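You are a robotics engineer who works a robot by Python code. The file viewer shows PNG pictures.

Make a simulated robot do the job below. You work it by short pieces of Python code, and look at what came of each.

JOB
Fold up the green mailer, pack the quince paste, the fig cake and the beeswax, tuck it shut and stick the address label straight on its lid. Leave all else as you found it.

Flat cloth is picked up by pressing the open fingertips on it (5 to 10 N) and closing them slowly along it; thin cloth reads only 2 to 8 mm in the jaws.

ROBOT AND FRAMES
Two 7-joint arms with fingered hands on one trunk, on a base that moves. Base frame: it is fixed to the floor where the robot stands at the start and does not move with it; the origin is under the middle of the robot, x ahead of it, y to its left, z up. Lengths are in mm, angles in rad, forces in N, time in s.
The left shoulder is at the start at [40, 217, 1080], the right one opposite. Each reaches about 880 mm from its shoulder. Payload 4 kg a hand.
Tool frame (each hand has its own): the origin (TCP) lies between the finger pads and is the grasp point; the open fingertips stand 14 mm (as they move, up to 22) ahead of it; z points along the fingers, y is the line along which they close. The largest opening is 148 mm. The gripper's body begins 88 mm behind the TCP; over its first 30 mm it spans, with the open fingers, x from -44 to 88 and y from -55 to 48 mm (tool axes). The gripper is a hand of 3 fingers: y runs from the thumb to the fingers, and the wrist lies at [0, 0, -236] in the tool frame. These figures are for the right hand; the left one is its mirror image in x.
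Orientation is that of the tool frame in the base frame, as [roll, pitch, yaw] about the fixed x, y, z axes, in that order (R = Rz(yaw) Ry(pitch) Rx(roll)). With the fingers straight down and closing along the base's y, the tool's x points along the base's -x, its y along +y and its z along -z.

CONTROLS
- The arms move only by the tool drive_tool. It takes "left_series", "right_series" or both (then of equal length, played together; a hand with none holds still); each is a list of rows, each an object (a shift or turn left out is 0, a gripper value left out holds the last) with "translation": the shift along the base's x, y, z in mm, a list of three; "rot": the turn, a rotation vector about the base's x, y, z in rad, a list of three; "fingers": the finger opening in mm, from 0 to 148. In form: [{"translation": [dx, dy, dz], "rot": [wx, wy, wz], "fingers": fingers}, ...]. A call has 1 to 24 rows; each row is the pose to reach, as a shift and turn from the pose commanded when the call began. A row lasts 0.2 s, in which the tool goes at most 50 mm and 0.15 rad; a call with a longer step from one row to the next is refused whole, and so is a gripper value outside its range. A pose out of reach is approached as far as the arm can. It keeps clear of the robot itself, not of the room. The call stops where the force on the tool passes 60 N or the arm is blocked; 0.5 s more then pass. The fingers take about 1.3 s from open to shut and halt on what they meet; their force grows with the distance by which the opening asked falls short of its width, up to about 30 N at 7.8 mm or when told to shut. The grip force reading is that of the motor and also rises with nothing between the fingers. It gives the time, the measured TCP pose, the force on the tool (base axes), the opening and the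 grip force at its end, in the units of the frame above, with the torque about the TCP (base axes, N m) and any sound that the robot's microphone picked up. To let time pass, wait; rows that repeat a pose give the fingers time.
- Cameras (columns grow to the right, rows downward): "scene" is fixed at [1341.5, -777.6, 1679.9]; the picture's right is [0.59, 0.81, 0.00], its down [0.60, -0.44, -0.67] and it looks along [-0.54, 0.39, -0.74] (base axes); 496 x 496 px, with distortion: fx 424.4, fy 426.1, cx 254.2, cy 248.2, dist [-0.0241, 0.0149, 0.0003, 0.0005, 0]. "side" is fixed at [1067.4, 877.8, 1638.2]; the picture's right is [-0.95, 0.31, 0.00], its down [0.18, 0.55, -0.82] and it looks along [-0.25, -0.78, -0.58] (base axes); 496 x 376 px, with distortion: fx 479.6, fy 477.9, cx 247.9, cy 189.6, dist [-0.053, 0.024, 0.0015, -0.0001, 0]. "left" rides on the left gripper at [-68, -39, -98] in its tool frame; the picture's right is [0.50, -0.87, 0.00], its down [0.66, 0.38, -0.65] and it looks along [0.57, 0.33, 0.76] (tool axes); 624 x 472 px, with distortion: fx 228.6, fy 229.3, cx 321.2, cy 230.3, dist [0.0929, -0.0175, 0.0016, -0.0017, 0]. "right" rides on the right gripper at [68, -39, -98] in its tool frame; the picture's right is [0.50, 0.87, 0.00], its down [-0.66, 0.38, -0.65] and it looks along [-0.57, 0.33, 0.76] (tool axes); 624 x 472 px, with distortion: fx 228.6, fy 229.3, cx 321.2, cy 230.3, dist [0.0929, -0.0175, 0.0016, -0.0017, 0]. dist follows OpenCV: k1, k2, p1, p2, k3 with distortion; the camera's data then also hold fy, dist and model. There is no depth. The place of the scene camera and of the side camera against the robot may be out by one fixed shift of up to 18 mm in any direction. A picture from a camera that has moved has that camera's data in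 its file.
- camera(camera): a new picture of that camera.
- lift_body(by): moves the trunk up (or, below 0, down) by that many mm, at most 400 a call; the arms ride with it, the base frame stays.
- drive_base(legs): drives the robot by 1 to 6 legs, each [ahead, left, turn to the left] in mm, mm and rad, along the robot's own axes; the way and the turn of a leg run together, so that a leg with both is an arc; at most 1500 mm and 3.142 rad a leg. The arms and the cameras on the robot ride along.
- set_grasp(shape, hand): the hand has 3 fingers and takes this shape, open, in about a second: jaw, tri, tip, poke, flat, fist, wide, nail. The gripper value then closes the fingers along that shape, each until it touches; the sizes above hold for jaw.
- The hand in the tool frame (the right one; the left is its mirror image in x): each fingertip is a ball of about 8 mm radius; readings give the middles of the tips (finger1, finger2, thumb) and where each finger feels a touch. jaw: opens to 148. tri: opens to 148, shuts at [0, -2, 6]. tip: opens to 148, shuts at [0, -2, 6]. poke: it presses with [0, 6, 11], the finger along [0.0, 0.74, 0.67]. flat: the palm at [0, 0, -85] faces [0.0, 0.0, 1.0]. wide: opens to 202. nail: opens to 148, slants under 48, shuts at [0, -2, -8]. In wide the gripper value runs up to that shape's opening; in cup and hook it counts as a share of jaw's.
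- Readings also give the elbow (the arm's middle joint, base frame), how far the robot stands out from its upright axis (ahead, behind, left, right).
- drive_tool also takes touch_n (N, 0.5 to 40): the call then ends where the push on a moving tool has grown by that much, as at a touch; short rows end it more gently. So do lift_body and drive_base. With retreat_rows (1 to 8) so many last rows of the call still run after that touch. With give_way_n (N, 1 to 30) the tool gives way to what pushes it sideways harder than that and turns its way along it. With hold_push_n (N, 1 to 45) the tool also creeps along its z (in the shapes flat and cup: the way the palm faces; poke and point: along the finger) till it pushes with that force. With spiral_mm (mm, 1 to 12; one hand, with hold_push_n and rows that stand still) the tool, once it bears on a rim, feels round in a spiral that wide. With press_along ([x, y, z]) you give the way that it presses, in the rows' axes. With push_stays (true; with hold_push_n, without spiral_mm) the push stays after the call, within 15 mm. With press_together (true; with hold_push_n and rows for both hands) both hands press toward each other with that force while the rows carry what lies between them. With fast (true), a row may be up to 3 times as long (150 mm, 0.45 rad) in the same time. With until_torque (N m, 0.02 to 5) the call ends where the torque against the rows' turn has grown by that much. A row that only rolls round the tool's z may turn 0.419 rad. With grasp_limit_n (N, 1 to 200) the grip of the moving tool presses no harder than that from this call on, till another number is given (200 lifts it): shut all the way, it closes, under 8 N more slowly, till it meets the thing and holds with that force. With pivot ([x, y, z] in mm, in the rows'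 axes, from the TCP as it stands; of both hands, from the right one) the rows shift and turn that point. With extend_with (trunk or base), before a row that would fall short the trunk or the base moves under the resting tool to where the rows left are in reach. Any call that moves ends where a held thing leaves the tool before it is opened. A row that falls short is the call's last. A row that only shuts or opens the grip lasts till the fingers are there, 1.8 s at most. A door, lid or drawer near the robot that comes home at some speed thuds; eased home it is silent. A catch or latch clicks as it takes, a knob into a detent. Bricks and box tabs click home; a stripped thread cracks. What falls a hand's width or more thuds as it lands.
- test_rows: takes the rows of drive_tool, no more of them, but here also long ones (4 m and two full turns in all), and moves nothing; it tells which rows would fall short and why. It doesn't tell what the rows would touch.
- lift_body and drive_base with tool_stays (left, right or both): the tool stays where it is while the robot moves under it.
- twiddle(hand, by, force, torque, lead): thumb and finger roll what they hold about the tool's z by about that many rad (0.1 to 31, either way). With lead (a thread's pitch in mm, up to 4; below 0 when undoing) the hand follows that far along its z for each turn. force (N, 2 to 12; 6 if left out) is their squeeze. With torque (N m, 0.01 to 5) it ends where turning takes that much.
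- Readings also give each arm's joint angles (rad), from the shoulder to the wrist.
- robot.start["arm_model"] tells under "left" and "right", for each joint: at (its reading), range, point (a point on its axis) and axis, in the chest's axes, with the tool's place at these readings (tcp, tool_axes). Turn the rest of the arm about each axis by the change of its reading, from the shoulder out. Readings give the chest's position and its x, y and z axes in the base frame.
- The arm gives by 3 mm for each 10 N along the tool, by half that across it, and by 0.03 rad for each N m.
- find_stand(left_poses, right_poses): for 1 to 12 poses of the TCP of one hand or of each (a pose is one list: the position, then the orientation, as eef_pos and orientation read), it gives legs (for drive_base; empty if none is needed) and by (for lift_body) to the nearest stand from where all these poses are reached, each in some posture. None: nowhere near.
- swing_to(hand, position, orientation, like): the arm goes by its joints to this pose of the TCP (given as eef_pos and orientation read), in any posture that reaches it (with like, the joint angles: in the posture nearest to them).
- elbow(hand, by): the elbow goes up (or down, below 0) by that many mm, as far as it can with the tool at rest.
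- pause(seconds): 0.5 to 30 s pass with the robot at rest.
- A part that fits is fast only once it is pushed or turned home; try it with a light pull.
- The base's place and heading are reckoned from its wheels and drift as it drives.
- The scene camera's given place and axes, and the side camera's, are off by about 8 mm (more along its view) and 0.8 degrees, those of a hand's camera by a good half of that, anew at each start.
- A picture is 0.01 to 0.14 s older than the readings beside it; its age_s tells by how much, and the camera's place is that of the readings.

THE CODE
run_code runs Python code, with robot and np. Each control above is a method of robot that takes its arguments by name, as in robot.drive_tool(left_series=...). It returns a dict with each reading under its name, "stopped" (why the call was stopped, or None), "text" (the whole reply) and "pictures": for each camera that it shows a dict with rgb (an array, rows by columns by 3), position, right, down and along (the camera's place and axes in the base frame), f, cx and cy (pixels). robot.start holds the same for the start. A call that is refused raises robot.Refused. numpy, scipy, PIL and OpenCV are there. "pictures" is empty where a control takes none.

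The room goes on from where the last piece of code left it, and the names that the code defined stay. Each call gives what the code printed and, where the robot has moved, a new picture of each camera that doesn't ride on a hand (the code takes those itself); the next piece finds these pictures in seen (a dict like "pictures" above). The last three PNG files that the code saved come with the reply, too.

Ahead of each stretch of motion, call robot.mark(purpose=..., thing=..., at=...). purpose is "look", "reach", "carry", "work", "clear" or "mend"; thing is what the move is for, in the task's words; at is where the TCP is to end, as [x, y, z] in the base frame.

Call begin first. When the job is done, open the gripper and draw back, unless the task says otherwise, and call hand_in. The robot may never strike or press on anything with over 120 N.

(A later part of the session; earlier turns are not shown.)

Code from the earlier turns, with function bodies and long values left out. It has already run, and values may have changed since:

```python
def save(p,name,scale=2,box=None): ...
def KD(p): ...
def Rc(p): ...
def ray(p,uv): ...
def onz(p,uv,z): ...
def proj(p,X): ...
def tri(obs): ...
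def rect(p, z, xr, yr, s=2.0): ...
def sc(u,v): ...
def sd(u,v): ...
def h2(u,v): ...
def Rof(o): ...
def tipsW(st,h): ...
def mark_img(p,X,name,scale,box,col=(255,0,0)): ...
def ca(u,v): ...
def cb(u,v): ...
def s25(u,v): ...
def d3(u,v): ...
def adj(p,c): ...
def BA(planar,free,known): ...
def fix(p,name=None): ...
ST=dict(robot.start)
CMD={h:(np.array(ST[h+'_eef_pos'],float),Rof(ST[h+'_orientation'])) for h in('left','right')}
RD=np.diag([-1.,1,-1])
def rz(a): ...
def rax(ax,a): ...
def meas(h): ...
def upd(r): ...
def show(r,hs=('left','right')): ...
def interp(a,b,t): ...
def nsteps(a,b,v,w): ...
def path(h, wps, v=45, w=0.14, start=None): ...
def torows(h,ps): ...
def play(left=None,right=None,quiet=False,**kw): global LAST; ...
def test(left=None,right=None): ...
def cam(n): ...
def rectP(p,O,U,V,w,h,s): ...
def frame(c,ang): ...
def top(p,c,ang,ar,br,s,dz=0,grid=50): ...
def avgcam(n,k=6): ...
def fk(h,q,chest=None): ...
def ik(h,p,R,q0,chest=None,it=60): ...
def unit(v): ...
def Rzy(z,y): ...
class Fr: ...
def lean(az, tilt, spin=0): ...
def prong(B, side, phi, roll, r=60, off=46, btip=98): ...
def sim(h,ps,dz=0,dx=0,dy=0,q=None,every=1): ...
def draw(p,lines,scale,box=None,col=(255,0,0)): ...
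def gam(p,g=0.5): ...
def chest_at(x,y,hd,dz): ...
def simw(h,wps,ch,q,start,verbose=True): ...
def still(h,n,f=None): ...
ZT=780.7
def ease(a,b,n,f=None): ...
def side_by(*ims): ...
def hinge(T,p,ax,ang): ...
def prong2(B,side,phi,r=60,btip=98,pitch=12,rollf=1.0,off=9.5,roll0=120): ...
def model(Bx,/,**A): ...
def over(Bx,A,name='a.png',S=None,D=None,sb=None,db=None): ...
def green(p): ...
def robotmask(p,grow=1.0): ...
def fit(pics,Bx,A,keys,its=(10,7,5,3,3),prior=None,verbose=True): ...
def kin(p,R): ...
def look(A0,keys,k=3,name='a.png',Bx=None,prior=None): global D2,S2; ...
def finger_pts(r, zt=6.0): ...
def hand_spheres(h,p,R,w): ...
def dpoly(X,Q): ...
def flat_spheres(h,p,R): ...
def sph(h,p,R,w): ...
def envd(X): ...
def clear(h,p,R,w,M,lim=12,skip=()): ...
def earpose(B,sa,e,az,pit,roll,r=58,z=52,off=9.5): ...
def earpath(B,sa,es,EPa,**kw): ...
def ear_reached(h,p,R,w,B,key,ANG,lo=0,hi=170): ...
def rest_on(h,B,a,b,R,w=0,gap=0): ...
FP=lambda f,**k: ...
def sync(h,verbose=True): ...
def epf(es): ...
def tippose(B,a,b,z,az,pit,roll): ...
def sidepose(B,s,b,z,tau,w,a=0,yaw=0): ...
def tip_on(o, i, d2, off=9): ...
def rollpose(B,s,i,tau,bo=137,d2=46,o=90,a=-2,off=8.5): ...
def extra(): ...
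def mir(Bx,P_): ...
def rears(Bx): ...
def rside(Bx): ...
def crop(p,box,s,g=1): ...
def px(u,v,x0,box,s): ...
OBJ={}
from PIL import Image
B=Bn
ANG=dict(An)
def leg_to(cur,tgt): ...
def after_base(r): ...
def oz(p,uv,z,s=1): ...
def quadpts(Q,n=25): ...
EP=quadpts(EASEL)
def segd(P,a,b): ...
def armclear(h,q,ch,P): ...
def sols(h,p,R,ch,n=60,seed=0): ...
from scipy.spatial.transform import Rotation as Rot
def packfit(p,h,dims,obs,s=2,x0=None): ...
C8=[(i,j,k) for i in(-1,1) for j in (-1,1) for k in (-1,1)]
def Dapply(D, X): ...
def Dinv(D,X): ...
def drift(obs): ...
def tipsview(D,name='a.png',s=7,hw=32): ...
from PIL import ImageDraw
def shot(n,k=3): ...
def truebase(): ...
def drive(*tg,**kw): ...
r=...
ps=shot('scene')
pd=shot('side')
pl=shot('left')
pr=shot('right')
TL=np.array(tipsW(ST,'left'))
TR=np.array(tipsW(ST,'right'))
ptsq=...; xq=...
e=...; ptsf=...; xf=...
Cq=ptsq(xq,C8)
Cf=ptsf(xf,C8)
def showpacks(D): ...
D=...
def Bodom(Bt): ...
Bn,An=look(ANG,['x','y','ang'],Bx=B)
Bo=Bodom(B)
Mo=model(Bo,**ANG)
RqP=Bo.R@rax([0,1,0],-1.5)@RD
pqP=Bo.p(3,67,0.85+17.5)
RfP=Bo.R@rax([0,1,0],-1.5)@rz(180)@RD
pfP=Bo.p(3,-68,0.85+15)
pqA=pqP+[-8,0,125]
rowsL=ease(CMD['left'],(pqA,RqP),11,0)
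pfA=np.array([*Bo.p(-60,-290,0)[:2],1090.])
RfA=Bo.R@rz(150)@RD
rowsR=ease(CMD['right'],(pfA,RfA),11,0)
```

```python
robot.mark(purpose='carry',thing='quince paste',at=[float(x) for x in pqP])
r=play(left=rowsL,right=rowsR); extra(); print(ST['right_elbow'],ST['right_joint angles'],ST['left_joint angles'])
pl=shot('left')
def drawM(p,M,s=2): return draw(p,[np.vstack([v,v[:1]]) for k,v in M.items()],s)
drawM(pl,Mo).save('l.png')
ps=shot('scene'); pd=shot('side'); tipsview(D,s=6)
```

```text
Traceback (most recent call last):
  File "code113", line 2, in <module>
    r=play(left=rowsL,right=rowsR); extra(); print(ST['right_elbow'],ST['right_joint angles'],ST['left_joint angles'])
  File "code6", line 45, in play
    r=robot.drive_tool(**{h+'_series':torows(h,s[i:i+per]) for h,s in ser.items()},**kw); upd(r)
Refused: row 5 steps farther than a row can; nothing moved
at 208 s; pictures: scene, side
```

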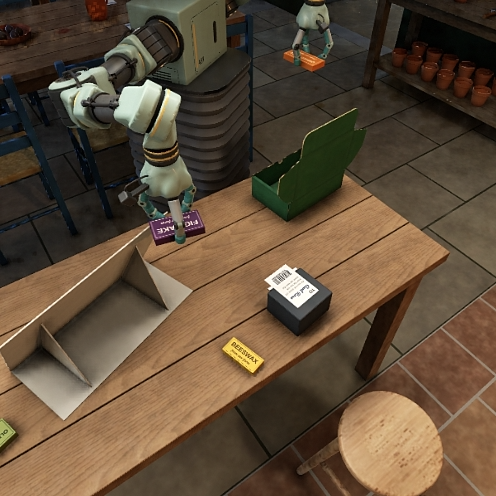

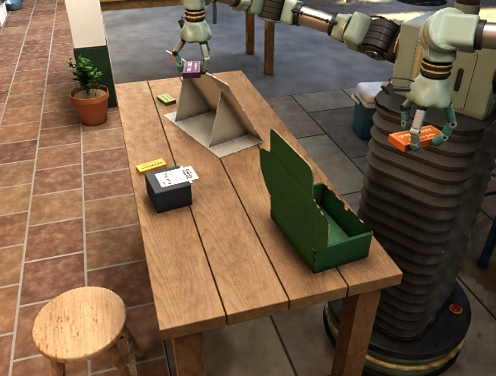

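```python
def nrows(a,b,v=48,w=0.145):
    d=np.linalg.norm(np.array(b[0])-a[0]); an=Rot.from_matrix(b[1]@a[1].T).magnitude()
    return int(np.ceil(max(d/v,an/w)*1.58))+0
n=max(nrows(CMD['left'],(pqA,RqP)),nrows(CMD['right'],(pfA,RfA))); print(n)
rowsL=ease(CMD['left'],(pqA,RqP),n,0); rowsR=ease(CMD['right'],(pfA,RfA),n,0)
r=play(left=rowsL,right=rowsR); extra(); print(ST['right_elbow'],ST['right_joint angles'],ST['left_joint angles'])
pl=shot('left')
def drawM(p,M,s=2): return draw(p,[np.vstack([v,v[:1]]) for k,v in M.items()],s)
drawM(pl,Mo).save('l.png')
ps=shot('scene'); pd=shot('side'); tipsview(D,s=6)
```

```text
16
t 212.2 stopped: None
  left pos [512.7, 47.7, 925.0] ori [3.139, 0.027, -3.038] F [0.4, -0.3, -2.4] T [0.03, -0.01, 0.03] w 65.8 g 14.1
  right pos [497.7, -313.5, 1090.8] ori [-3.14, 0.002, -0.421] F [1.0, 0.2, -0.9] T [-0.03, -0.01, -0.01] w 64.0 g 11.8
  > left_touch: [[-25.6, 13.8, 5.8], [27.0, 11.8, 5.5], [-0.3, -42.5, 6.7]]
  > right_touch: [[20.1, 9.0, 4.5], [-22.9, 10.5, 3.8], [0.3, -45.1, 6.0]]
[]
[472.6, -588.7, 1273.1] [2.211, 1.363, -1.799, 2.419, -1.934, 2.152, -0.288] [1.684, 0.091, -1.904, 1.546, -1.895, 1.468, -1.005]
at 212 s; pictures: scene, side, l.png, a.png
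```

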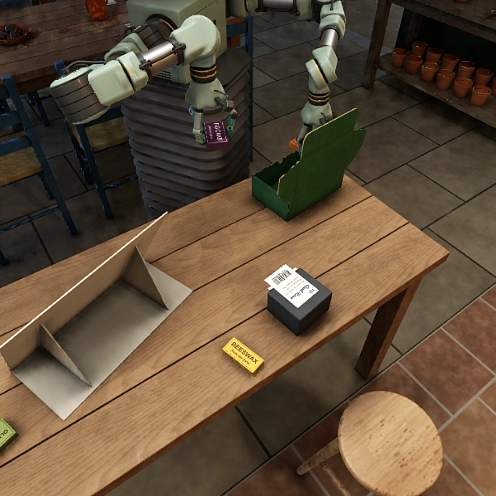

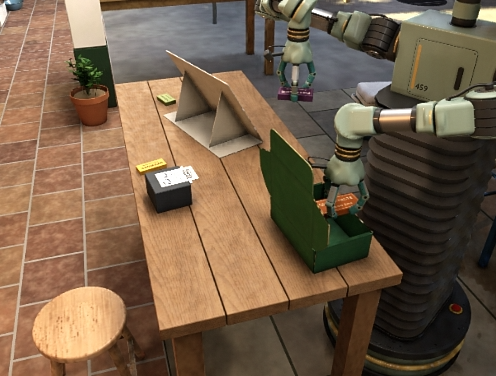

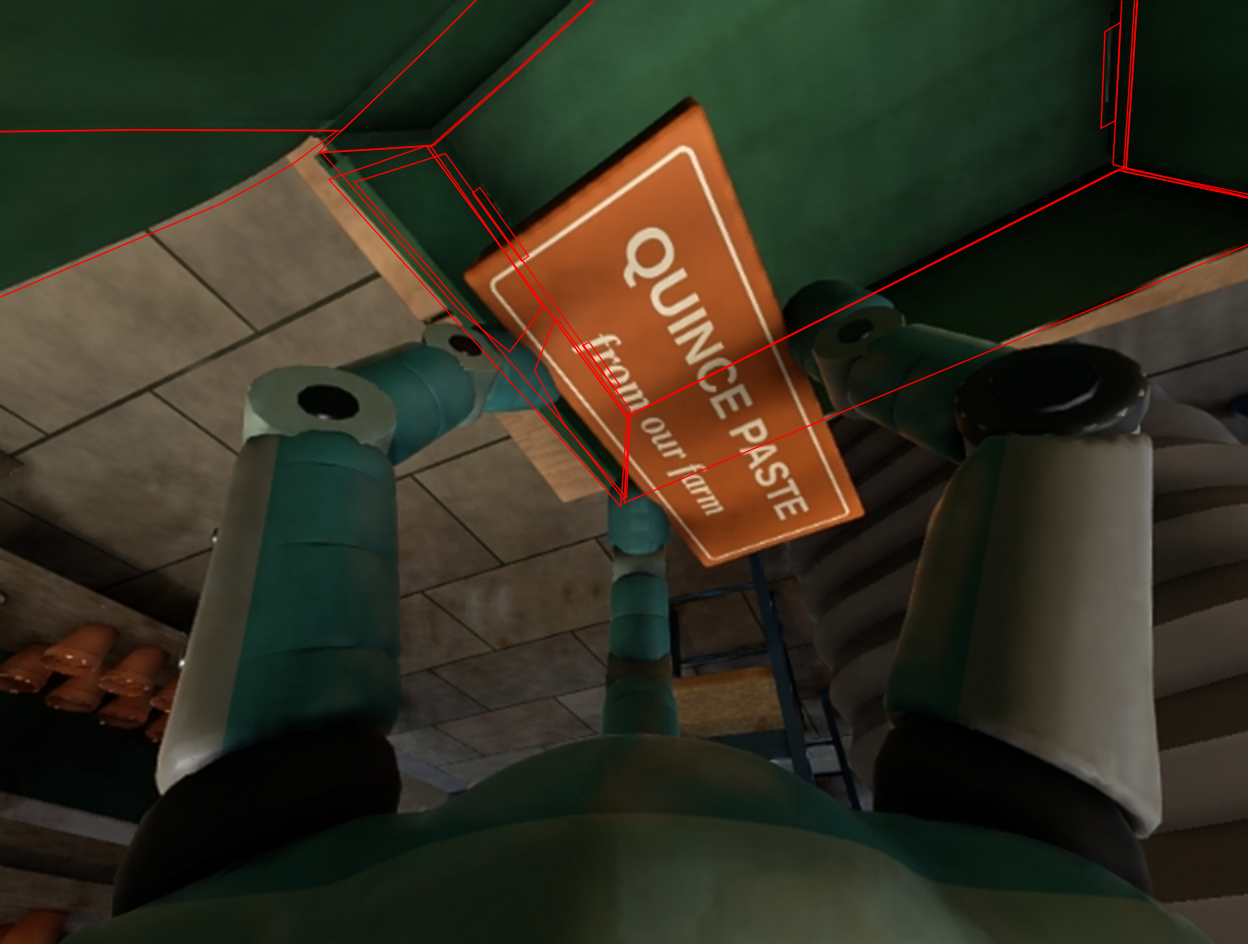

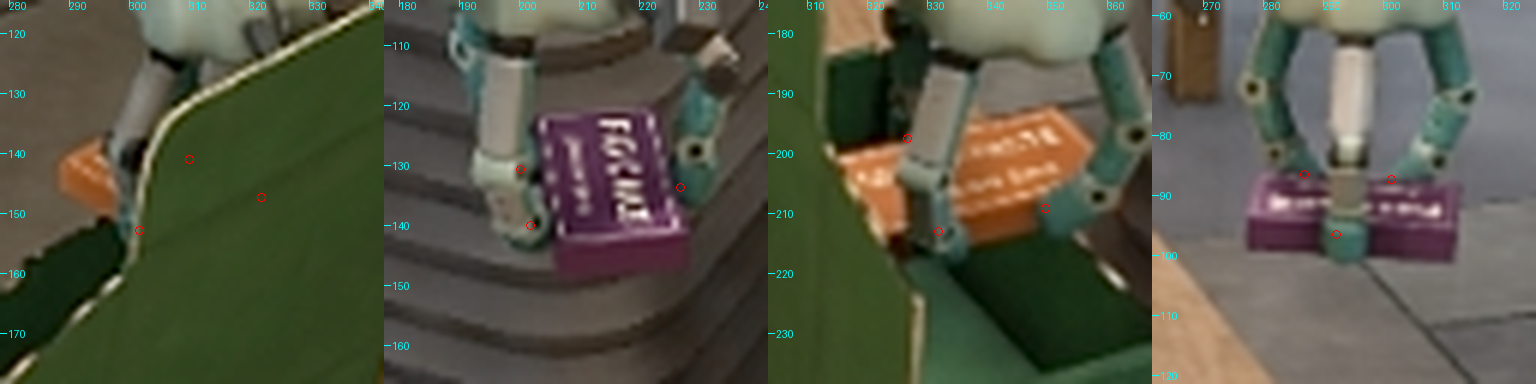

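```python
pqP=Bo.p(3,67,0.85+17.5)
r=play(left=ease(CMD['left'],(pqP+[0,0,8],RqP),6,0))
r=play(left=[(pqP+[0,0,z],RqP,0) for z in (5,2,-1,-4)],touch_n=3); extra()
print(Bo.loc(meas('left')[0]))
```

```text
t 213.8 stopped: None
  left pos [520.5, 48.7, 808.1] ori [3.139, 0.027, -3.038] F [-0.4, 0.0, -1.2] T [-0.01, -0.02, -0.01] w 65.9 g 13.7
  > left_touch: [[-24.8, 13.5, 5.1], [28.2, 11.4, 4.4], [0.2, -42.1, 6.0]]
  > right_touch: [[19.2, 10.6, 4.0], [-23.1, 8.8, 4.0], [-0.4, -45.6, 6.4]]
t 215.4 stopped: stopped in row 4 (left hand): the force on the tool changed by as much as was asked; the commanded pose now lies on the row's line, as far along as the tool got
  left pos [520.6, 49.4, 800.2] ori [-3.141, 0.021, -3.039] F [0.9, 0.2, -0.4] T [-0.05, 0.08, 0.02] w 66.1 g 13.4
  > left_touch: [[-24.8, 13.4, 5.8], [26.2, 12.5, 4.2], [-0.6, -42.9, 5.6]]
  > right_touch: [[18.5, 9.9, 4.4], [-23.2, 8.7, 4.2], [0.3, -45.6, 6.0]]
["stopped in row 4 (left hand): the force on the tool changed by as much as was asked; the commanded pose now lies on the row's line, as far along as the tool got"]
[ 2.907 66.127 18.5  ]
at 215 s; pictures: scene, side
```

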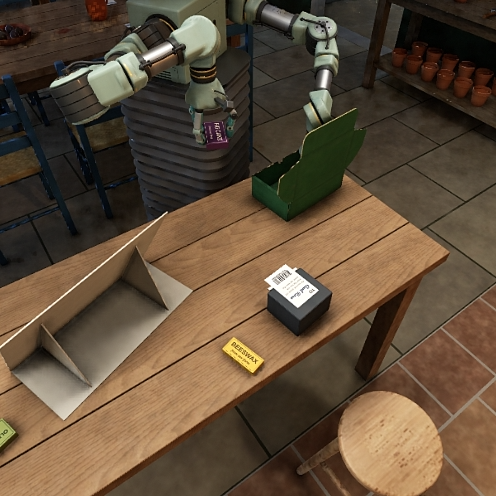

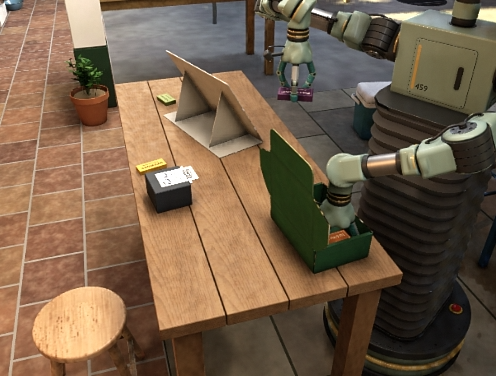

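```python
sync('left',False); p0,R0=CMD['left']
def rob2o(a,l,z):
    x,y,h=ST['robot x, y, heading']; return np.array([x+a*np.cos(h)-l*np.sin(h),y+a*np.sin(h)+l*np.cos(h),z])
pw=rob2o(400,250,1020); Rw=rz(30.8-20)@RD
robot.mark(purpose='clear',thing='quince paste',at=[float(x) for x in pw])
r=play(left=[(p0,R0,90)])
up=p0+[-10,0,100]
rowsL=path('left',[(p0+[0,0,8],R0,90,8),(p0+[-2,0,35],R0,90,27),(up,R0,90,35)])
pfA=pfP+[-8,0,120]
n=max(nrows((up,R0),(pw,Rw)),nrows(CMD['right'],(pfA,RfP)))
k=len(rowsL)
rowsL=rowsL+path('left',[(up+[-35,10,25],R0,90,45)],start=(up,R0,90))+ease((up+[-35,10,25],R0),(pw,Rw),n-2,90)
rowsR=ease(CMD['right'],(pfA,RfP),len(rowsL)-2,0); rowsR=still('right',2,0)+rowsR
t=test(left=rowsL,right=rowsR)
if 'short' not in t['text']:
    robot.mark(purpose='carry',thing='fig cake',at=[float(x) for x in pfP])
    r=play(left=rowsL,right=rowsR); extra(); print(ST['right_elbow'],ST['right_joint angles'],ST['left_joint angles'])
pr=shot('right'); drawM(pr,Mo).save('l.png')
```

```text
t 216.8 stopped: None
  left pos [520.5, 49.1, 799.8] ori [3.141, 0.027, -3.036] F [-0.3, -0.1, -0.2] T [-0.02, -0.02, 0.0] w 91.3 g 0.1
  > right_touch: [[19.0, 9.9, 3.4], [-22.6, 8.6, 3.7], [-0.4, -45.1, 6.2]]
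every row is in reach
left fingertips at the last pose, as now bent (base frame): [[331.0, 287.0, 1014.0], [241.0, 270.0, 1013.0], [302.0, 199.0, 1013.0]]
right fingertips at the last pose, as now bent (base frame): [[549.0, -99.0, 914.0], [507.0, -103.0, 914.0], [523.0, -36.0, 912.0]]
t 221.2 stopped: None
  left pos [290.7, 251.5, 1017.5] ori [3.139, 0.005, -2.954] F [0.4, 0.4, -0.1] T [0.04, -0.01, -0.01] w 91.0 g 0.1
  right pos [528.1, -86.5, 917.9] ori [3.139, -0.023, 0.103] F [0.0, -0.1, -0.5] T [-0.03, 0.01, 0.02] w 64.6 g 12.1
  > right_touch: [[19.6, 9.9, 3.9], [-23.1, 9.4, 4.6], [0.0, -44.7, 5.9]]
[]
[586.2, -352.4, 1231.8] [1.641, 0.668, -1.885, 2.065, -2.142, 1.564, -0.19] [2.032, 0.908, -2.039, 2.189, -1.878, 1.592, -1.196]
at 221 s; pictures: scene, side, l.png
```

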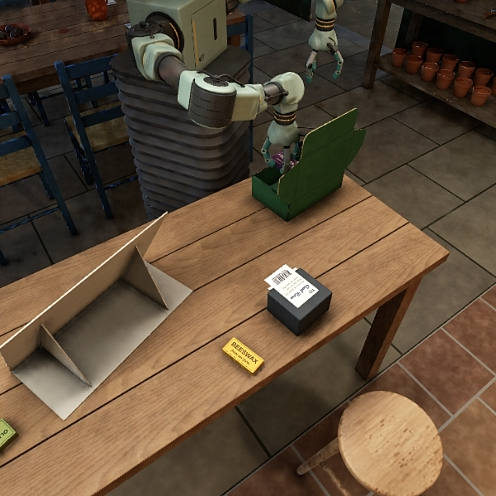

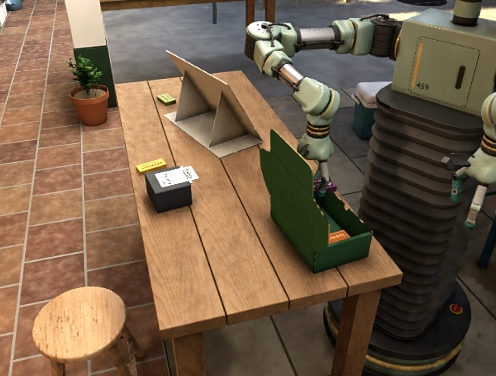

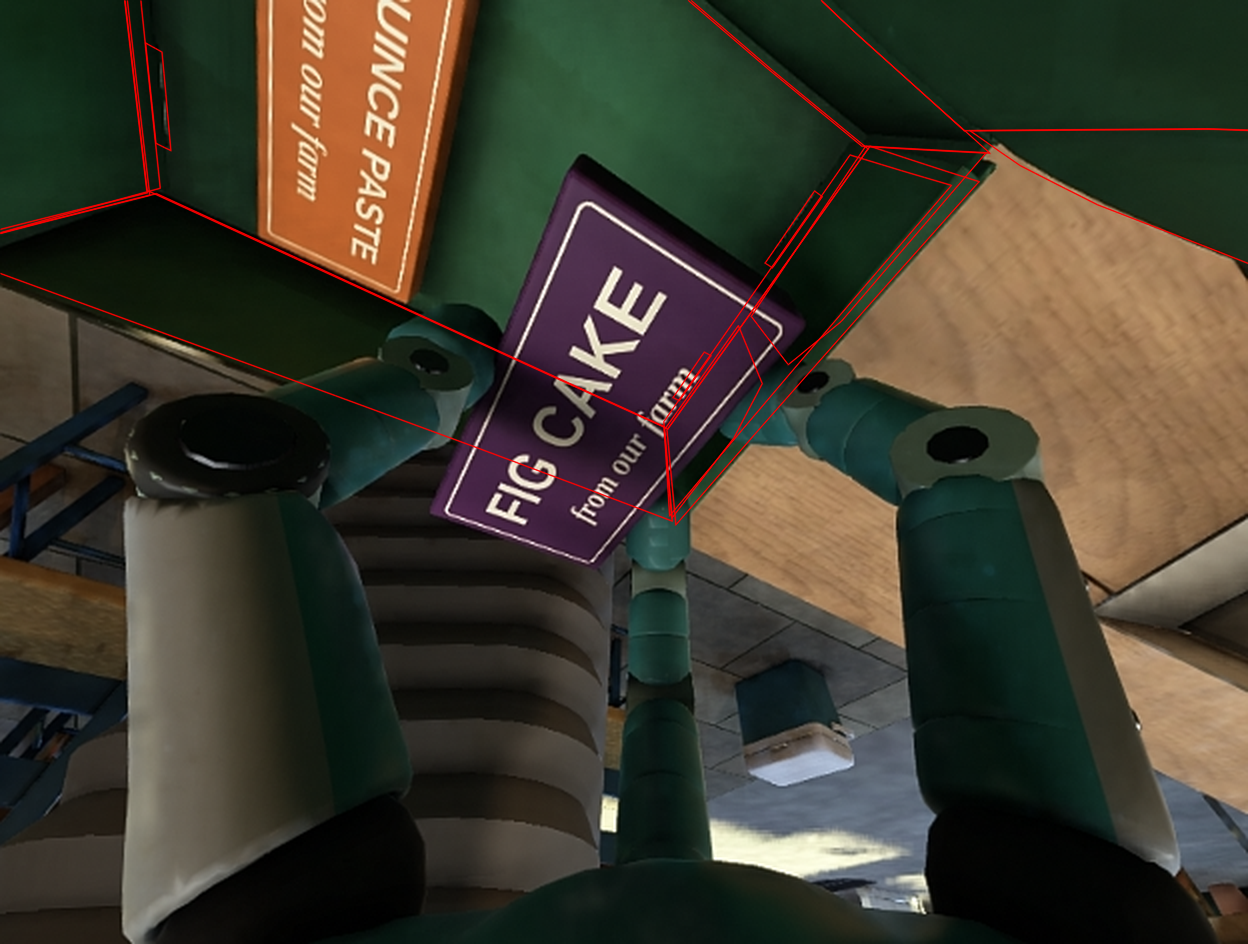

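```python
print([np.round(Bo.loc(oz(pr,uv,ZT+22,2)),1) for uv in [(258,238),(408,302),(258,10),(465,10)]])
r=play(right=ease(CMD['right'],(pfP+[0,0,8],RfP),6,0))
r=play(right=[(pfP+[0,0,z],RfP,0) for z in (5,2,-1,-4)],touch_n=2.5); extra()
print(Bo.loc(meas('right')[0]),ST['right_elbow'])
pr=shot('right'); drawM(pr,Mo).save('l.png')
```

```text
[array([-66.4,  77.7,  21. ]), array([-63.9,  22.6,  21. ]), array([ 7.9, 77.8, 21. ]), array([40.6, 23.3, 21. ])]
t 223.0 stopped: None
  right pos [534.5, -86.8, 806.7] ori [3.139, -0.023, 0.101] F [0.3, 0.5, -0.6] T [-0.03, -0.02, -0.01] w 63.6 g 12.3
  > right_touch: [[18.7, 9.8, 3.6], [-22.8, 9.4, 4.0], [0.2, -44.7, 5.8]]
t 224.5 stopped: stopped in row 4 (right hand): the force on the tool changed by as much as was asked; the commanded pose now lies on the row's line, as far along as the tool got
  right pos [536.0, -83.4, 798.4] ori [3.14, -0.021, 0.103] F [0.0, 0.4, -1.2] T [-0.02, 0.05, 0.01] w 63.3 g 12.1
  > right_touch: [[20.4, 10.1, 4.9], [-22.8, 8.6, 4.4], [0.2, -45.4, 5.9]]
["stopped in row 4 (right hand): the force on the tool changed by as much as was asked; the commanded pose now lies on the row's line, as far along as the tool got"]
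[  4.119 -67.558  16.7  ] [583.6, -339.5, 1151.5]
at 224 s; pictures: scene, side, l.png
```

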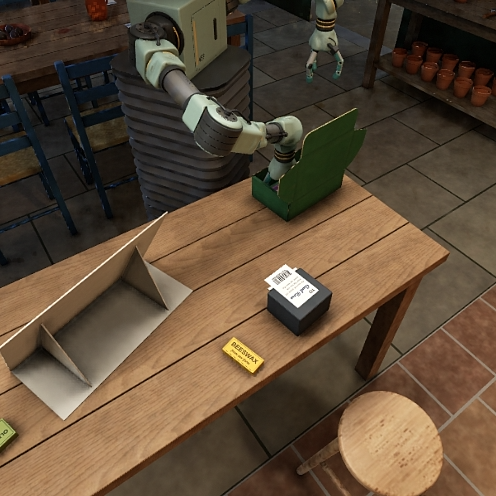

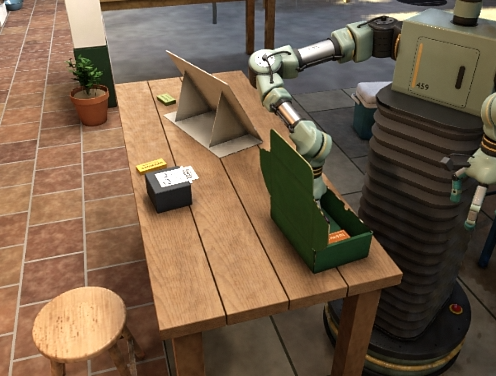

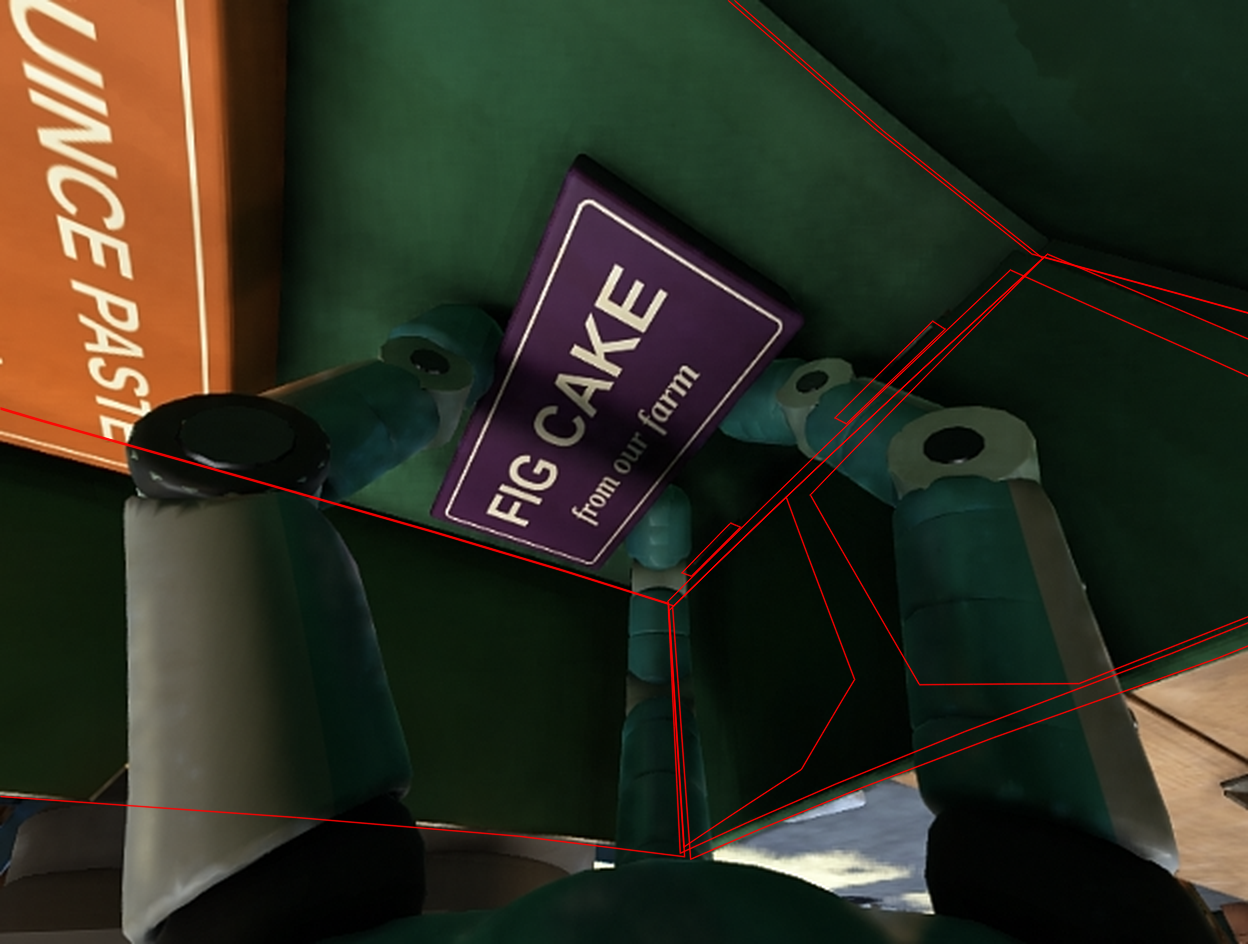

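```python
bc=np.mean(OBJ['beeswax'],0); print(bc)
Rb=rz(194)@RD; pb=np.array([bc[0],bc[1],ZT+15])+9*Rb[:,1]
def swivel(h,q,ch):
    pts=fk(h,q,ch)[2]; s,e,w=pts[1],pts[3],pts[5]; u=unit(w-s); v=(e-s)-((e-s)@u)*u
    up=unit(np.array([0,0,1.])-u[2]*u); return np.degrees(np.arcsin(v@up/np.linalg.norm(v)))
chn=(np.array(ST['chest position']),rz(30.8)); print('now',swivel('right',np.array(ST['right_joint angles']),chn))
for stand in [(175,-400,75,130),(150,-450,62,130),(150,-520,62,130),(200,-330,85,130),(200,-450,85,130),(200,-560,85,130),(200,-480,85,230),(175,-540,75,200)]:
    ch=chest_at(*stand); print(stand)
    S=[q for q in sols('right',pb,Rb,ch,40) if q[5]>0 and q[2]<0 and q[0]>0.3 and q[4]<0]
    for q in S: print('   ',np.round(q,2),np.round(fk('right',q,ch)[2][3]),round(swivel('right',q,ch)),armclear('right',q,ch,EP))
```

```text
[ 947.62  -507.18   793.653]
now 14.528994258925373
(175, -400, 75, 130)
    [ 2.2   2.03 -2.3   1.02 -2.19  1.57 -1.86] [ 694. -598. 1107.] 1 [6, 7, 209]
    [ 2.3   2.07 -2.26  1.02 -2.35  1.66 -1.91] [ 688. -596. 1089.] -7 [-10, -9, 209]
    [ 1.19  1.75 -2.2   1.02 -1.08  0.96 -1.81] [ 734. -549. 1206.] 56 [106, 105, 209]
(150, -450, 62, 130)
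    [ 1.49  1.32 -2.38  0.83 -1.19  1.11 -1.75] [ 720. -579. 1177.] 49 [79, 76, 209]
    [ 1.38  1.34 -2.19  0.83 -1.31  1.16 -1.73] [ 718. -586. 1171.] 43 [73, 69, 209]
    [ 0.97  1.37 -1.54  0.83 -1.62  1.29 -1.72] [ 712. -601. 1151.] 28 [51, 50, 209]
    [ 0.38  1.28 -0.51  0.83 -2.15  1.56 -1.79] [ 699. -613. 1107.] 1 [7, 8, 209]
(150, -520, 62, 130)
    [ 1.43  1.21 -2.24  0.79 -1.29  1.17 -1.64] [ 725. -609. 1168.] 44 [69, 67, 209]
    [ 1.37  1.23 -2.11  0.79 -1.39  1.2  -1.63] [ 724. -614. 1163.] 39 [64, 62, 209]
    [ 0.99  1.25 -1.41  0.79 -1.81  1.39 -1.63] [ 717. -631. 1134.] 18 [34, 35, 209]
    [ 0.96  1.25 -1.35  0.79 -1.84  1.41 -1.64] [ 716. -632. 1132.] 16 [31, 32, 209]
    [ 0.53  1.09 -0.3   0.79 -2.61  1.78 -1.85] [ 698. -630. 1071.] -23 [-28, -26, 209]
(200, -330, 85, 130)
    [ 1.86  2.3  -2.09  0.97 -1.98  1.44 -2.03] [ 688. -538. 1128.] 11 [28, 30, 209]
    [ 2.06  2.36 -1.9   0.97 -2.38  1.68 -2.16] [ 676. -534. 1086.] -10 [-14, -10, 209]
(200, -450, 85, 130)
    [ 1.84  2.17 -2.17  1.2  -1.97  1.38 -1.65] [ 717. -625. 1141.] 15 [41, 41, 209]
    [ 2.11  2.27 -2.05  1.2  -2.39  1.7  -1.82] [ 698. -626. 1084.] -8 [-15, -14, 209]
(200, -560, 85, 130)
    [ 2.12  2.06 -2.28  1.24 -2.2   1.55 -1.49] [ 739. -682. 1111.] 3 [12, 16, 209]
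    [ 2.39  2.18 -2.2   1.24 -2.6   1.85 -1.69] [ 721. -675. 1057.] -18 [-43, -38, 209]
    [ 0.92  1.78 -1.94  1.24 -1.16  0.84 -1.41] [ 776. -611. 1229.] 56 [123, 127, 209]
(200, -480, 85, 230)
    [ 2.3   2.16 -2.54  0.94 -2.08  1.29 -1.69] [ 719. -604. 1162.] 8 [63, 61, 209]
    [ 2.44  2.26 -2.35  0.94 -2.41  1.49 -1.81] [ 702. -602. 1129.] -11 [29, 29, 209]
(175, -540, 75, 200)
    [ 1.27  1.37 -2.52  0.88 -0.74  0.81 -1.69] [ 757. -567. 1228.] 69 [135, 125, 209]
    [ 1.24  1.38 -2.46  0.88 -0.78  0.82 -1.68] [ 757. -570. 1227.] 68 [134, 123, 209]
    [ 0.41  1.42 -1.29  0.88 -1.3   0.98 -1.54] [ 750. -605. 1206.] 45 [112, 103, 209]
at 224 s; pictures: none, as the robot has not moved
```

```python
sync('right',False); p0,R0=CMD['right']
pw=rob2o(300,-470,1065); Rw=rz(30.8+135)@RD
up=p0+[-10,0,100]
rows=path('right',[(p0+[0,0,8],R0,88,8),(p0+[-2,0,35],R0,88,27),(up,R0,88,35),(up+[-12,-20,35],R0,88,45)])
rows+=path('right',[(up+[-15,-110,120],Bo.R@rz(172)@RD,100,45),(pw+[-5,60,-8],Rw,108,45),(pw,Rw,110,22)],start=(up+[-12,-20,35],R0,88))
t=test(right=rows); print(pw,len(rows))
for row in rows[3:12]: print(np.round(row[0]),clear('right',row[0],row[1],row[2],Mo,20))
if 'short' not in t['text']:
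    robot.mark(purpose='clear',thing='fig cake',at=[float(x) for x in pw])
    r=play(right=[(p0,R0,88)])
    r=play(right=rows); extra(); print(ST['right_elbow'],ST['right_joint angles'])
Bn,An=look(ANG,['x','y','ang','B'],Bx=B); print(Bn.c,Bn.ang)
```

```text
every row is in reach
right fingertips at the last pose, as now bent (base frame): [[589.0, -438.0, 1061.0], [549.0, -426.0, 1061.0], [587.0, -369.0, 1059.0]]
[ 574.758 -417.38  1065.   ] 16
[530. -86. 865.] {'F:f2': 19, 'lid:cam': 11, 'efR:f2': 17, 'ebR:f1': 17, 'oR:f1': 19, 'oR:f2': 19, 'iR:f1': 13, 'iR:f2': 13}
[526. -86. 898.] {'lid:cam': 18}
[ 514. -106.  933.] {}
[ 513. -136.  961.] {}
[ 512. -166.  989.] {}
[ 511. -196. 1018.] {}
[ 526. -236. 1028.] {}
[ 541. -277. 1037.] {}
[ 555. -317. 1047.] {}
t 226.1 stopped: None
  right pos [536.2, -83.3, 798.8] ori [3.141, -0.022, 0.103] F [0.5, -0.2, 1.7] T [-0.04, 0.06, 0.04] w 88.6 g 0.0
  > right_touch: [-, [-50.5, 22.8, 15.2], -]
t 230.6 stopped: None
  right pos [576.6, -418.2, 1066.7] ori [-3.137, -0.002, -0.247] F [-0.6, -0.5, 0.1] T [0.0, 0.01, 0.0] w 108.6 g 0.0
[]
[420.1, -638.4, 1219.4] [2.154, 1.618, -1.822, 2.129, -2.3, 2.361, -1.133]
n 544 med 0.32 {'x': '566.5±0.3', 'y': '-16.2±0.4', 'ang': '4.8±0.2', 'B': '84.9±0.1'}
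[566.466 -16.188 781.7  ] 4.76487470400447
at 231 s; pictures: scene, side, a.png
```

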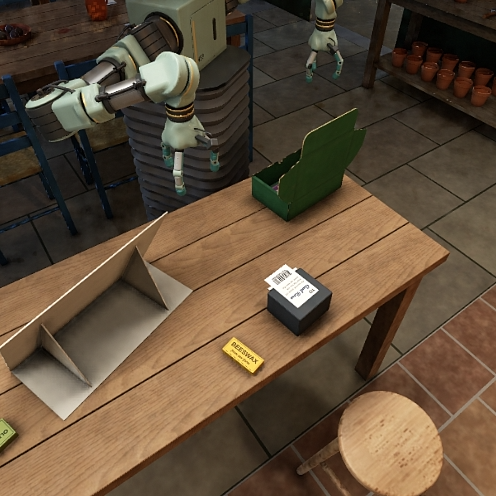

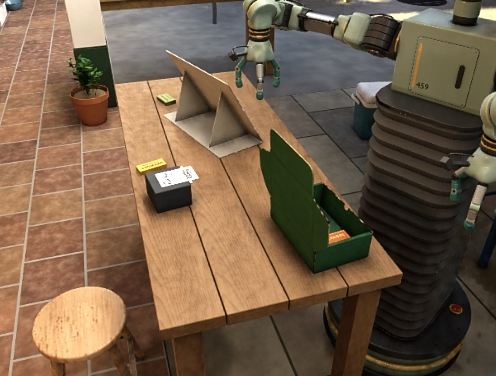

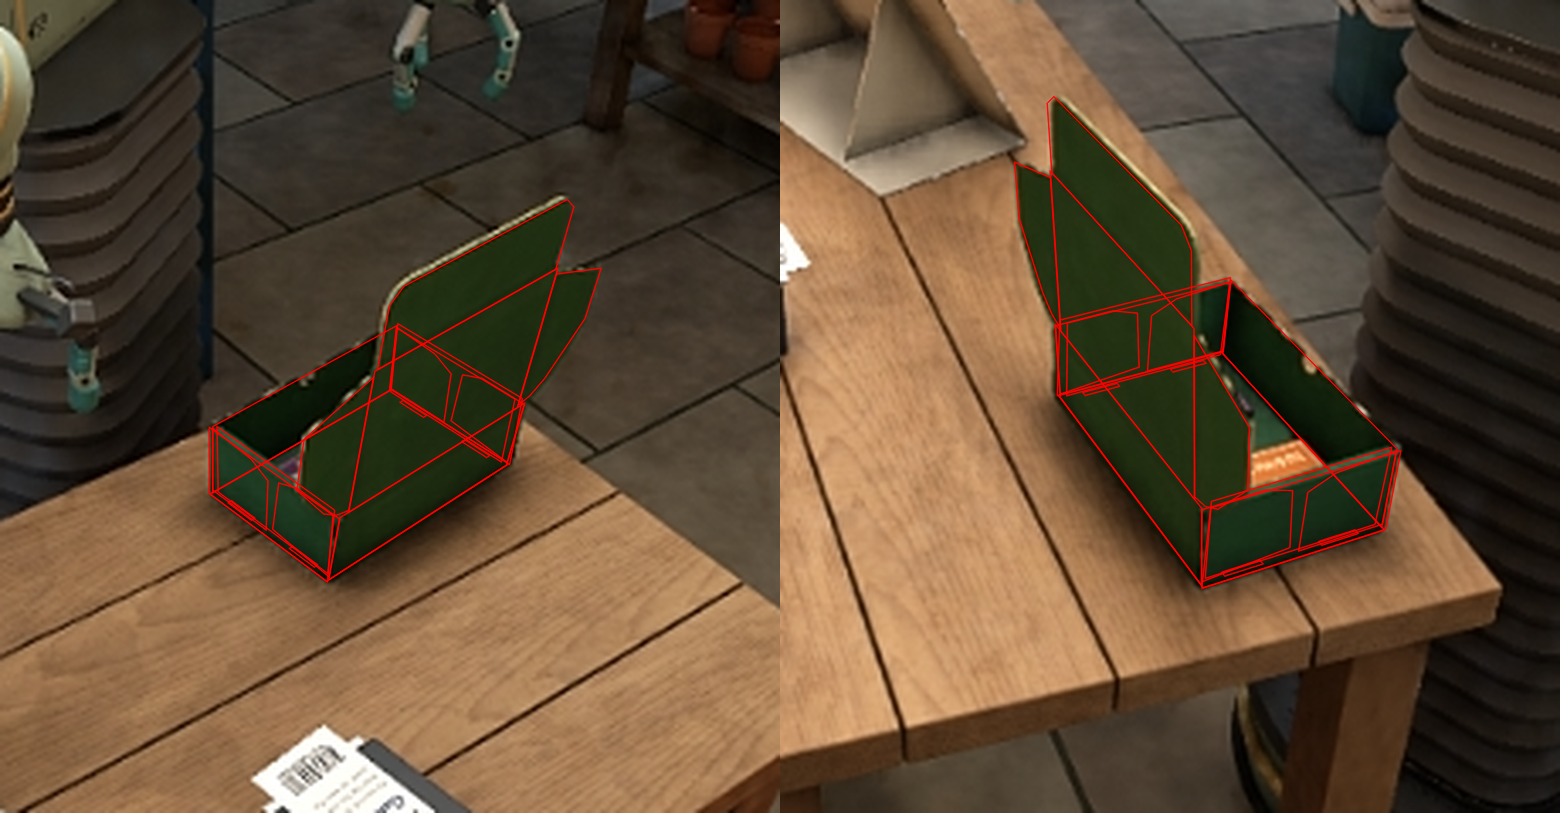

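```python
B=Bn
def sweep(tg,pts_rob,n=10):
    cur=truebase(); L=leg_to(cur,[tg[0],tg[1],np.radians(tg[2])]); out=[]
    for s in np.linspace(1e-3,1,n):
        th=L[2]*s; V=np.array([[np.sin(th),-(1-np.cos(th))],[1-np.cos(th),np.sin(th)]])/th if abs(th)>1e-7 else np.eye(2)
        d=V@(np.array(L[:2])*s); h=cur[2]; c=np.array(cur[:2])+np.array([[np.cos(h),-np.sin(h)],[np.sin(h),np.cos(h)]])@d; H=h+th
        out.append((c,H,[np.array([*(c+np.array([[np.cos(H),-np.sin(H)],[np.sin(H),np.cos(H)]])@np.array(p[:2])),p[2]]) for p in pts_rob]))
    return out
def o2rob(p):
    x,y,h=ST['robot x, y, heading']; d=np.array(p[:2])-[x,y]; return np.array([d[0]*np.cos(h)+d[1]*np.sin(h),-d[0]*np.sin(h)+d[1]*np.cos(h),p[2]])
Mt=model(B,**ANG); LP=np.vstack([Mt[k] for k in ('lid','tuck','wL','wR')])
tipsR=[o2rob(t) for t in tipsW(ST,'right')]
for c,H,P in sweep((172,-455,75),tipsR+[o2rob(ST['right_elbow'])]):
    ext=231*abs(np.cos(H))+145*abs(np.sin(H))
    print(np.round(c),round(np.degrees(H)),'col',round(c[0]+ext),'easel',[round(np.linalg.norm(EP-p,axis=1).min()) for p in P],'lid',[round(np.linalg.norm(LP-p,axis=1).min()) for p in P])
```

```text
[ 114. -157.] 29 col 387 easel [58, 146, 164, 308] lid [283, 287, 191, 553]
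[ 109. -191.] 35 col 381 easel [69, 136, 173, 282] lid [268, 275, 178, 542]
[ 106. -225.] 40 col 376 easel [87, 129, 183, 257] lid [253, 263, 165, 530]
[ 107. -260.] 45 col 373 easel [108, 124, 195, 234] lid [237, 250, 153, 518]
[ 110. -294.] 50 col 370 easel [131, 124, 209, 213] lid [222, 237, 140, 505]
[ 117. -329.] 55 col 368 easel [154, 128, 223, 196] lid [207, 224, 128, 492]
[ 126. -362.] 60 col 368 easel [178, 136, 237, 184] lid [192, 210, 116, 478]
[ 139. -394.] 65 col 368 easel [202, 146, 252, 179] lid [177, 196, 105, 464]
[ 154. -425.] 70 col 369 easel [226, 159, 268, 181] lid [163, 182, 95, 450]
[ 172. -455.] 75 col 372 easel [250, 174, 283, 189] lid [150, 168, 87, 437]
at 231 s; pictures: none, as the robot has not moved
```

```python
robot.mark(purpose='reach',thing='beeswax',at=[700,-290,1067])
r=drive((172,-455,75))
ps=shot('scene'); pd=shot('side'); tipsview(D,s=6)
pr=shot('right'); save(pr,'l.png',2)
print(np.round(proj(ps,Dapply(D,tipsW(ST,'right'))),1).tolist(),np.round(proj(pd,Dapply(D,tipsW(ST,'right'))),1).tolist())
print(np.round(proj(ps,Dapply(D,tipsW(ST,'left'))),1).tolist(),np.round(proj(pd,Dapply(D,tipsW(ST,'left'))),1).tolist())
```

```text
legs [[-206.127, -234.891, 0.795]]
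t 233.8 stopped None base 153.9 -465.0 79.5 chest [156.7, -460.0, 1217.9]
  left [-16.8, -23.0, 1019.6] [3.135, 0.006, -2.099] w 91.0 g 0.1 F [-0.3, -0.7, 0.2] elbow [-278.6, -113.6, 1315.0]
  right [673.6, -250.5, 1066.8] [-3.138, -0.003, 0.608] w 108.6 g 0.0 F [0.6, -0.4, -0.7] elbow [734.6, -513.8, 1219.4]
true base (old drift) [ 185. -455.] 78.1
[[286.3, 182.2], [242.7, 172.7], [276.3, 155.0]] [[219.5, 117.9], [244.3, 104.4], [259.4, 120.3]]
[[216.9, 57.5], [191.3, 58.7], [204.2, 68.0]] [[515.4, 142.2], [508.4, 127.1], [481.4, 130.9]]
at 234 s; pictures: scene, side, a.png, l.png
```

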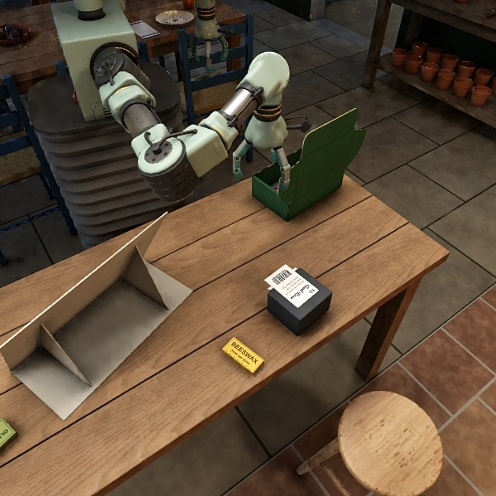

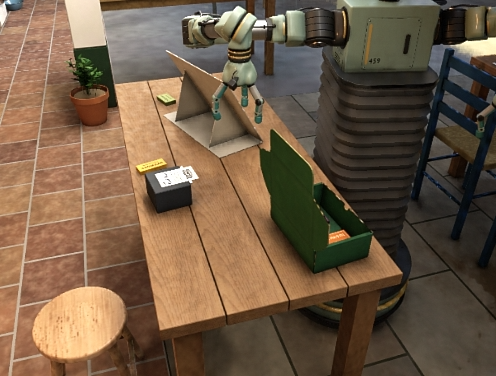

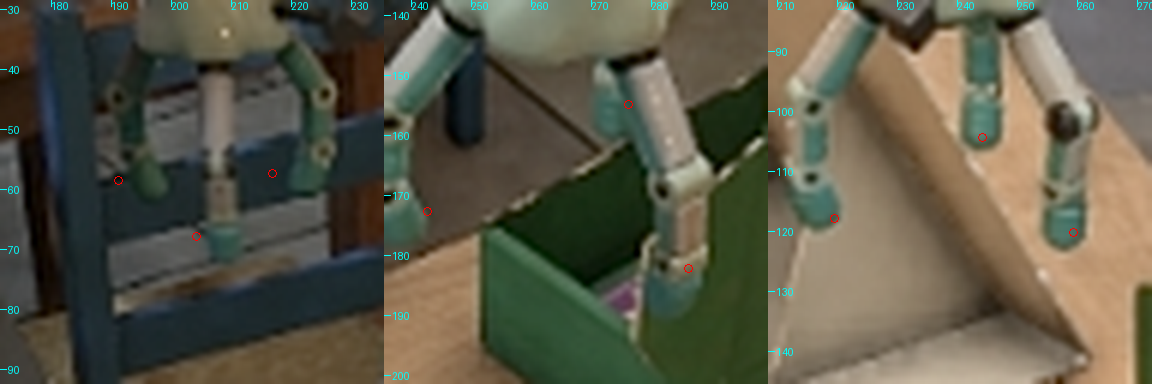

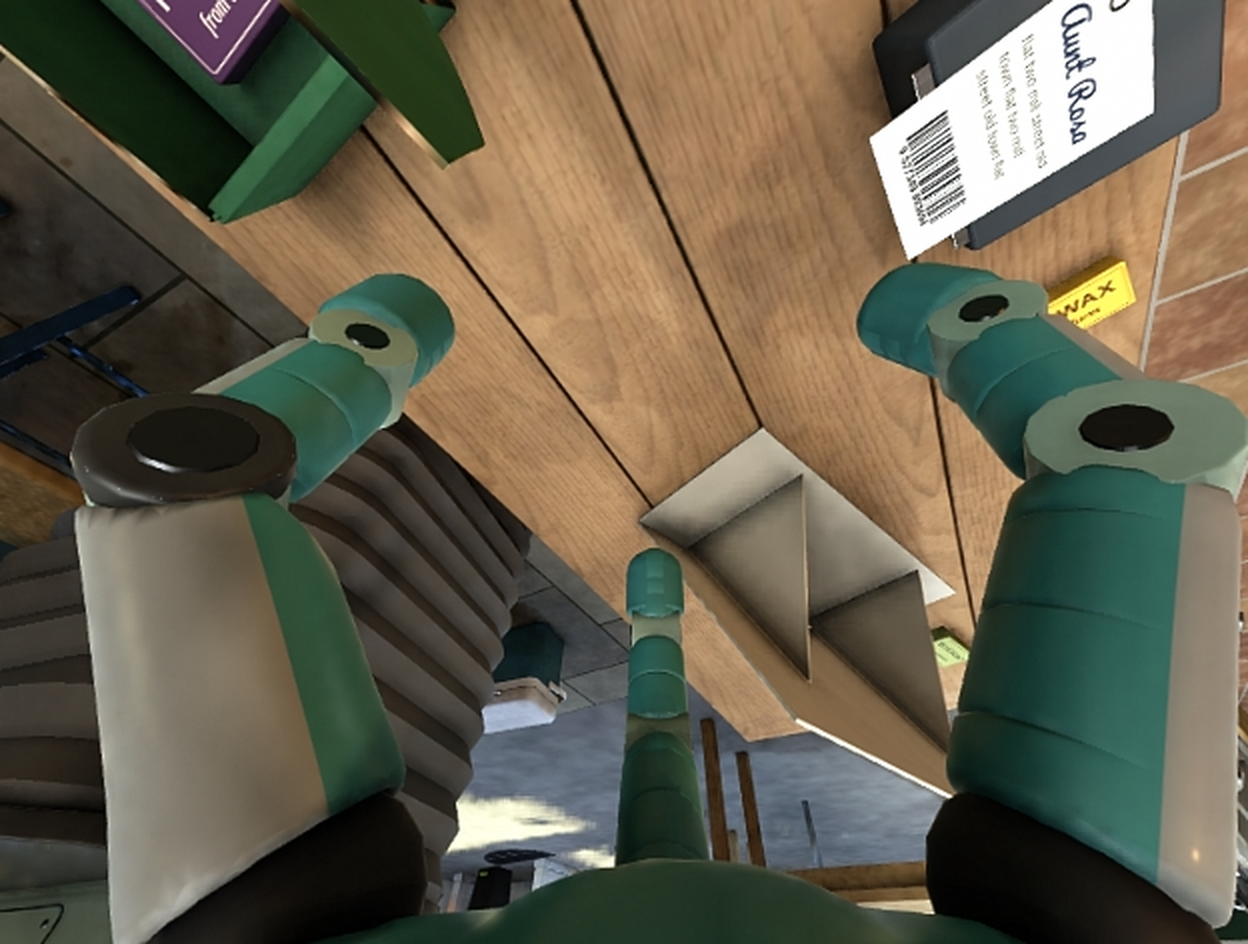

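```python
TL=np.array(tipsW(ST,'left')); TR=np.array(tipsW(ST,'right'))
D=drift([(ps,TR[0],(283.5,186)),(ps,TR[1],(238,174.5)),(ps,TR[2],(272.5,157)),(pd,TR[0],(216.5,115.8)),(pd,TR[1],(244.3,103)),(pd,TR[2],(257.8,119.3)),(ps,TL[0],(221.5,57.5)),(ps,TL[1],(195.5,58)),(ps,TL[2],(208,69))])
print(np.round(truebase()[:2]),np.degrees(truebase()[2]))
print('label',[np.round(Dapply(D,[oz(pr,uv,855,2)])[0],1) for uv in [(869,138),(909,258)]],'easel',[np.round(Dapply(D,[oz(pr,uv,ZT+2,2)])[0],1) for uv in [(762,429),(640,520)]])
Bo=Bodom(B); Mo=model(Bo,**ANG); EPo=Dinv(D,EP)
bco=Dinv(D,[bc])[0]; Rb=rz(194-D[2])@RD; pb=np.array([bco[0],bco[1],ZT+14.5])+9*Rb[:,1]
ph=pb+[-15,0,165]
n=nrows(CMD['right'],(ph,Rb)); rows=ease(CMD['right'],(ph,Rb),n,110); t=test(right=rows)
ch=(np.array(ST['chest position']),rz(np.degrees(ST['robot x, y, heading'][2])))
q=np.array(ST['right_joint angles'])
for row in rows+[(pb+[0,0,80],Rb),(pb,Rb)]:
    q,e1,e2=ik('right',row[0],row[1],q,ch); print(np.round(row[0]),np.round(q,2),np.round(fk('right',q,ch)[2][3]),round(swivel('right',q,ch)),armclear('right',q,ch,EPo),round(e1))
```

```text
drift [25.34 15.56 -3.37] res [-1.5 -1.1  0.7 -0.1  1.2  0.2  1.1 -0.1 -1.  -0.2 -0.9 -0.6 -0.2  0.3  0.2  0.6 -0.1 -0.8]
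[ 179. -449.] 76.0989100696501
label [array([ 831. , -287.8,  855. ]), array([ 840.8, -362.7,  855. ])] easel [array([ 711.7, -503.4,  782.7]), array([ 534.1, -562.7,  782.7])]
every row is in reach
right fingertips at the last pose, as now bent (base frame): [[973.0, -500.0, 954.0], [870.0, -533.0, 954.0], [894.0, -426.0, 954.0]]
[ 684. -261. 1062.] [ 2.14  1.64 -1.83  2.11 -2.32  2.36 -1.17] [ 736. -524. 1215.] -14 [116, 135, 211] 0
[ 700. -277. 1055.] [ 2.13  1.7  -1.82  2.09 -2.37  2.39 -1.24] [ 733. -541. 1204.] -15 [107, 121, 197] 0
[ 720. -296. 1046.] [ 2.11  1.76 -1.8   2.07 -2.43  2.42 -1.33] [ 727. -562. 1193.] -16 [97, 106, 182] 0
[ 742. -319. 1036.] [ 2.08  1.83 -1.77  2.02 -2.48  2.43 -1.42] [ 720. -583. 1183.] -17 [86, 92, 167] 0
[ 767. -343. 1025.] [ 2.04  1.89 -1.74  1.97 -2.52  2.41 -1.51] [ 711. -604. 1175.] -17 [76, 81, 156] 0
[ 793. -368. 1014.] [ 2.02  1.95 -1.73  1.9  -2.54  2.38 -1.58] [ 702. -621. 1169.] -17 [69, 74, 151] 0
[ 818. -394. 1002.] [ 2.    1.99 -1.72  1.81 -2.55  2.34 -1.66] [ 695. -634. 1165.] -17 [64, 69, 152] 0
[ 843. -418.  991.] [ 1.99  2.02 -1.72  1.72 -2.55  2.3  -1.72] [ 690. -643. 1162.] -17 [62, 67, 160] 0
[ 866. -440.  981.] [ 1.98  2.03 -1.73  1.62 -2.56  2.25 -1.78] [ 687. -648. 1160.] -16 [61, 66, 171] 0
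[ 886. -460.  972.] [ 1.99  2.04 -1.74  1.52 -2.55  2.21 -1.83] [ 686. -649. 1158.] -16 [59, 64, 181] 0
[ 901. -475.  965.] [ 1.99  2.04 -1.75  1.44 -2.55  2.18 -1.87] [ 686. -648. 1158.] -16 [59, 64, 190] 0
[ 912. -486.  960.] [ 2.    2.03 -1.75  1.37 -2.55  2.15 -1.9 ] [ 687. -647. 1157.] -16 [58, 63, 196] 0
[ 927. -486.  875.] [ 2.24  2.05 -2.07  1.22 -2.5   1.92 -1.86] [ 687. -629. 1119.] -14 [19, 23, 209] 0
[ 927. -486.  795.] [ 2.46  2.09 -2.33  1.08 -2.48  1.72 -1.84] [ 681. -609. 1080.] -13 [-19, -17, 209] 0
at 234 s; pictures: scene, side
```

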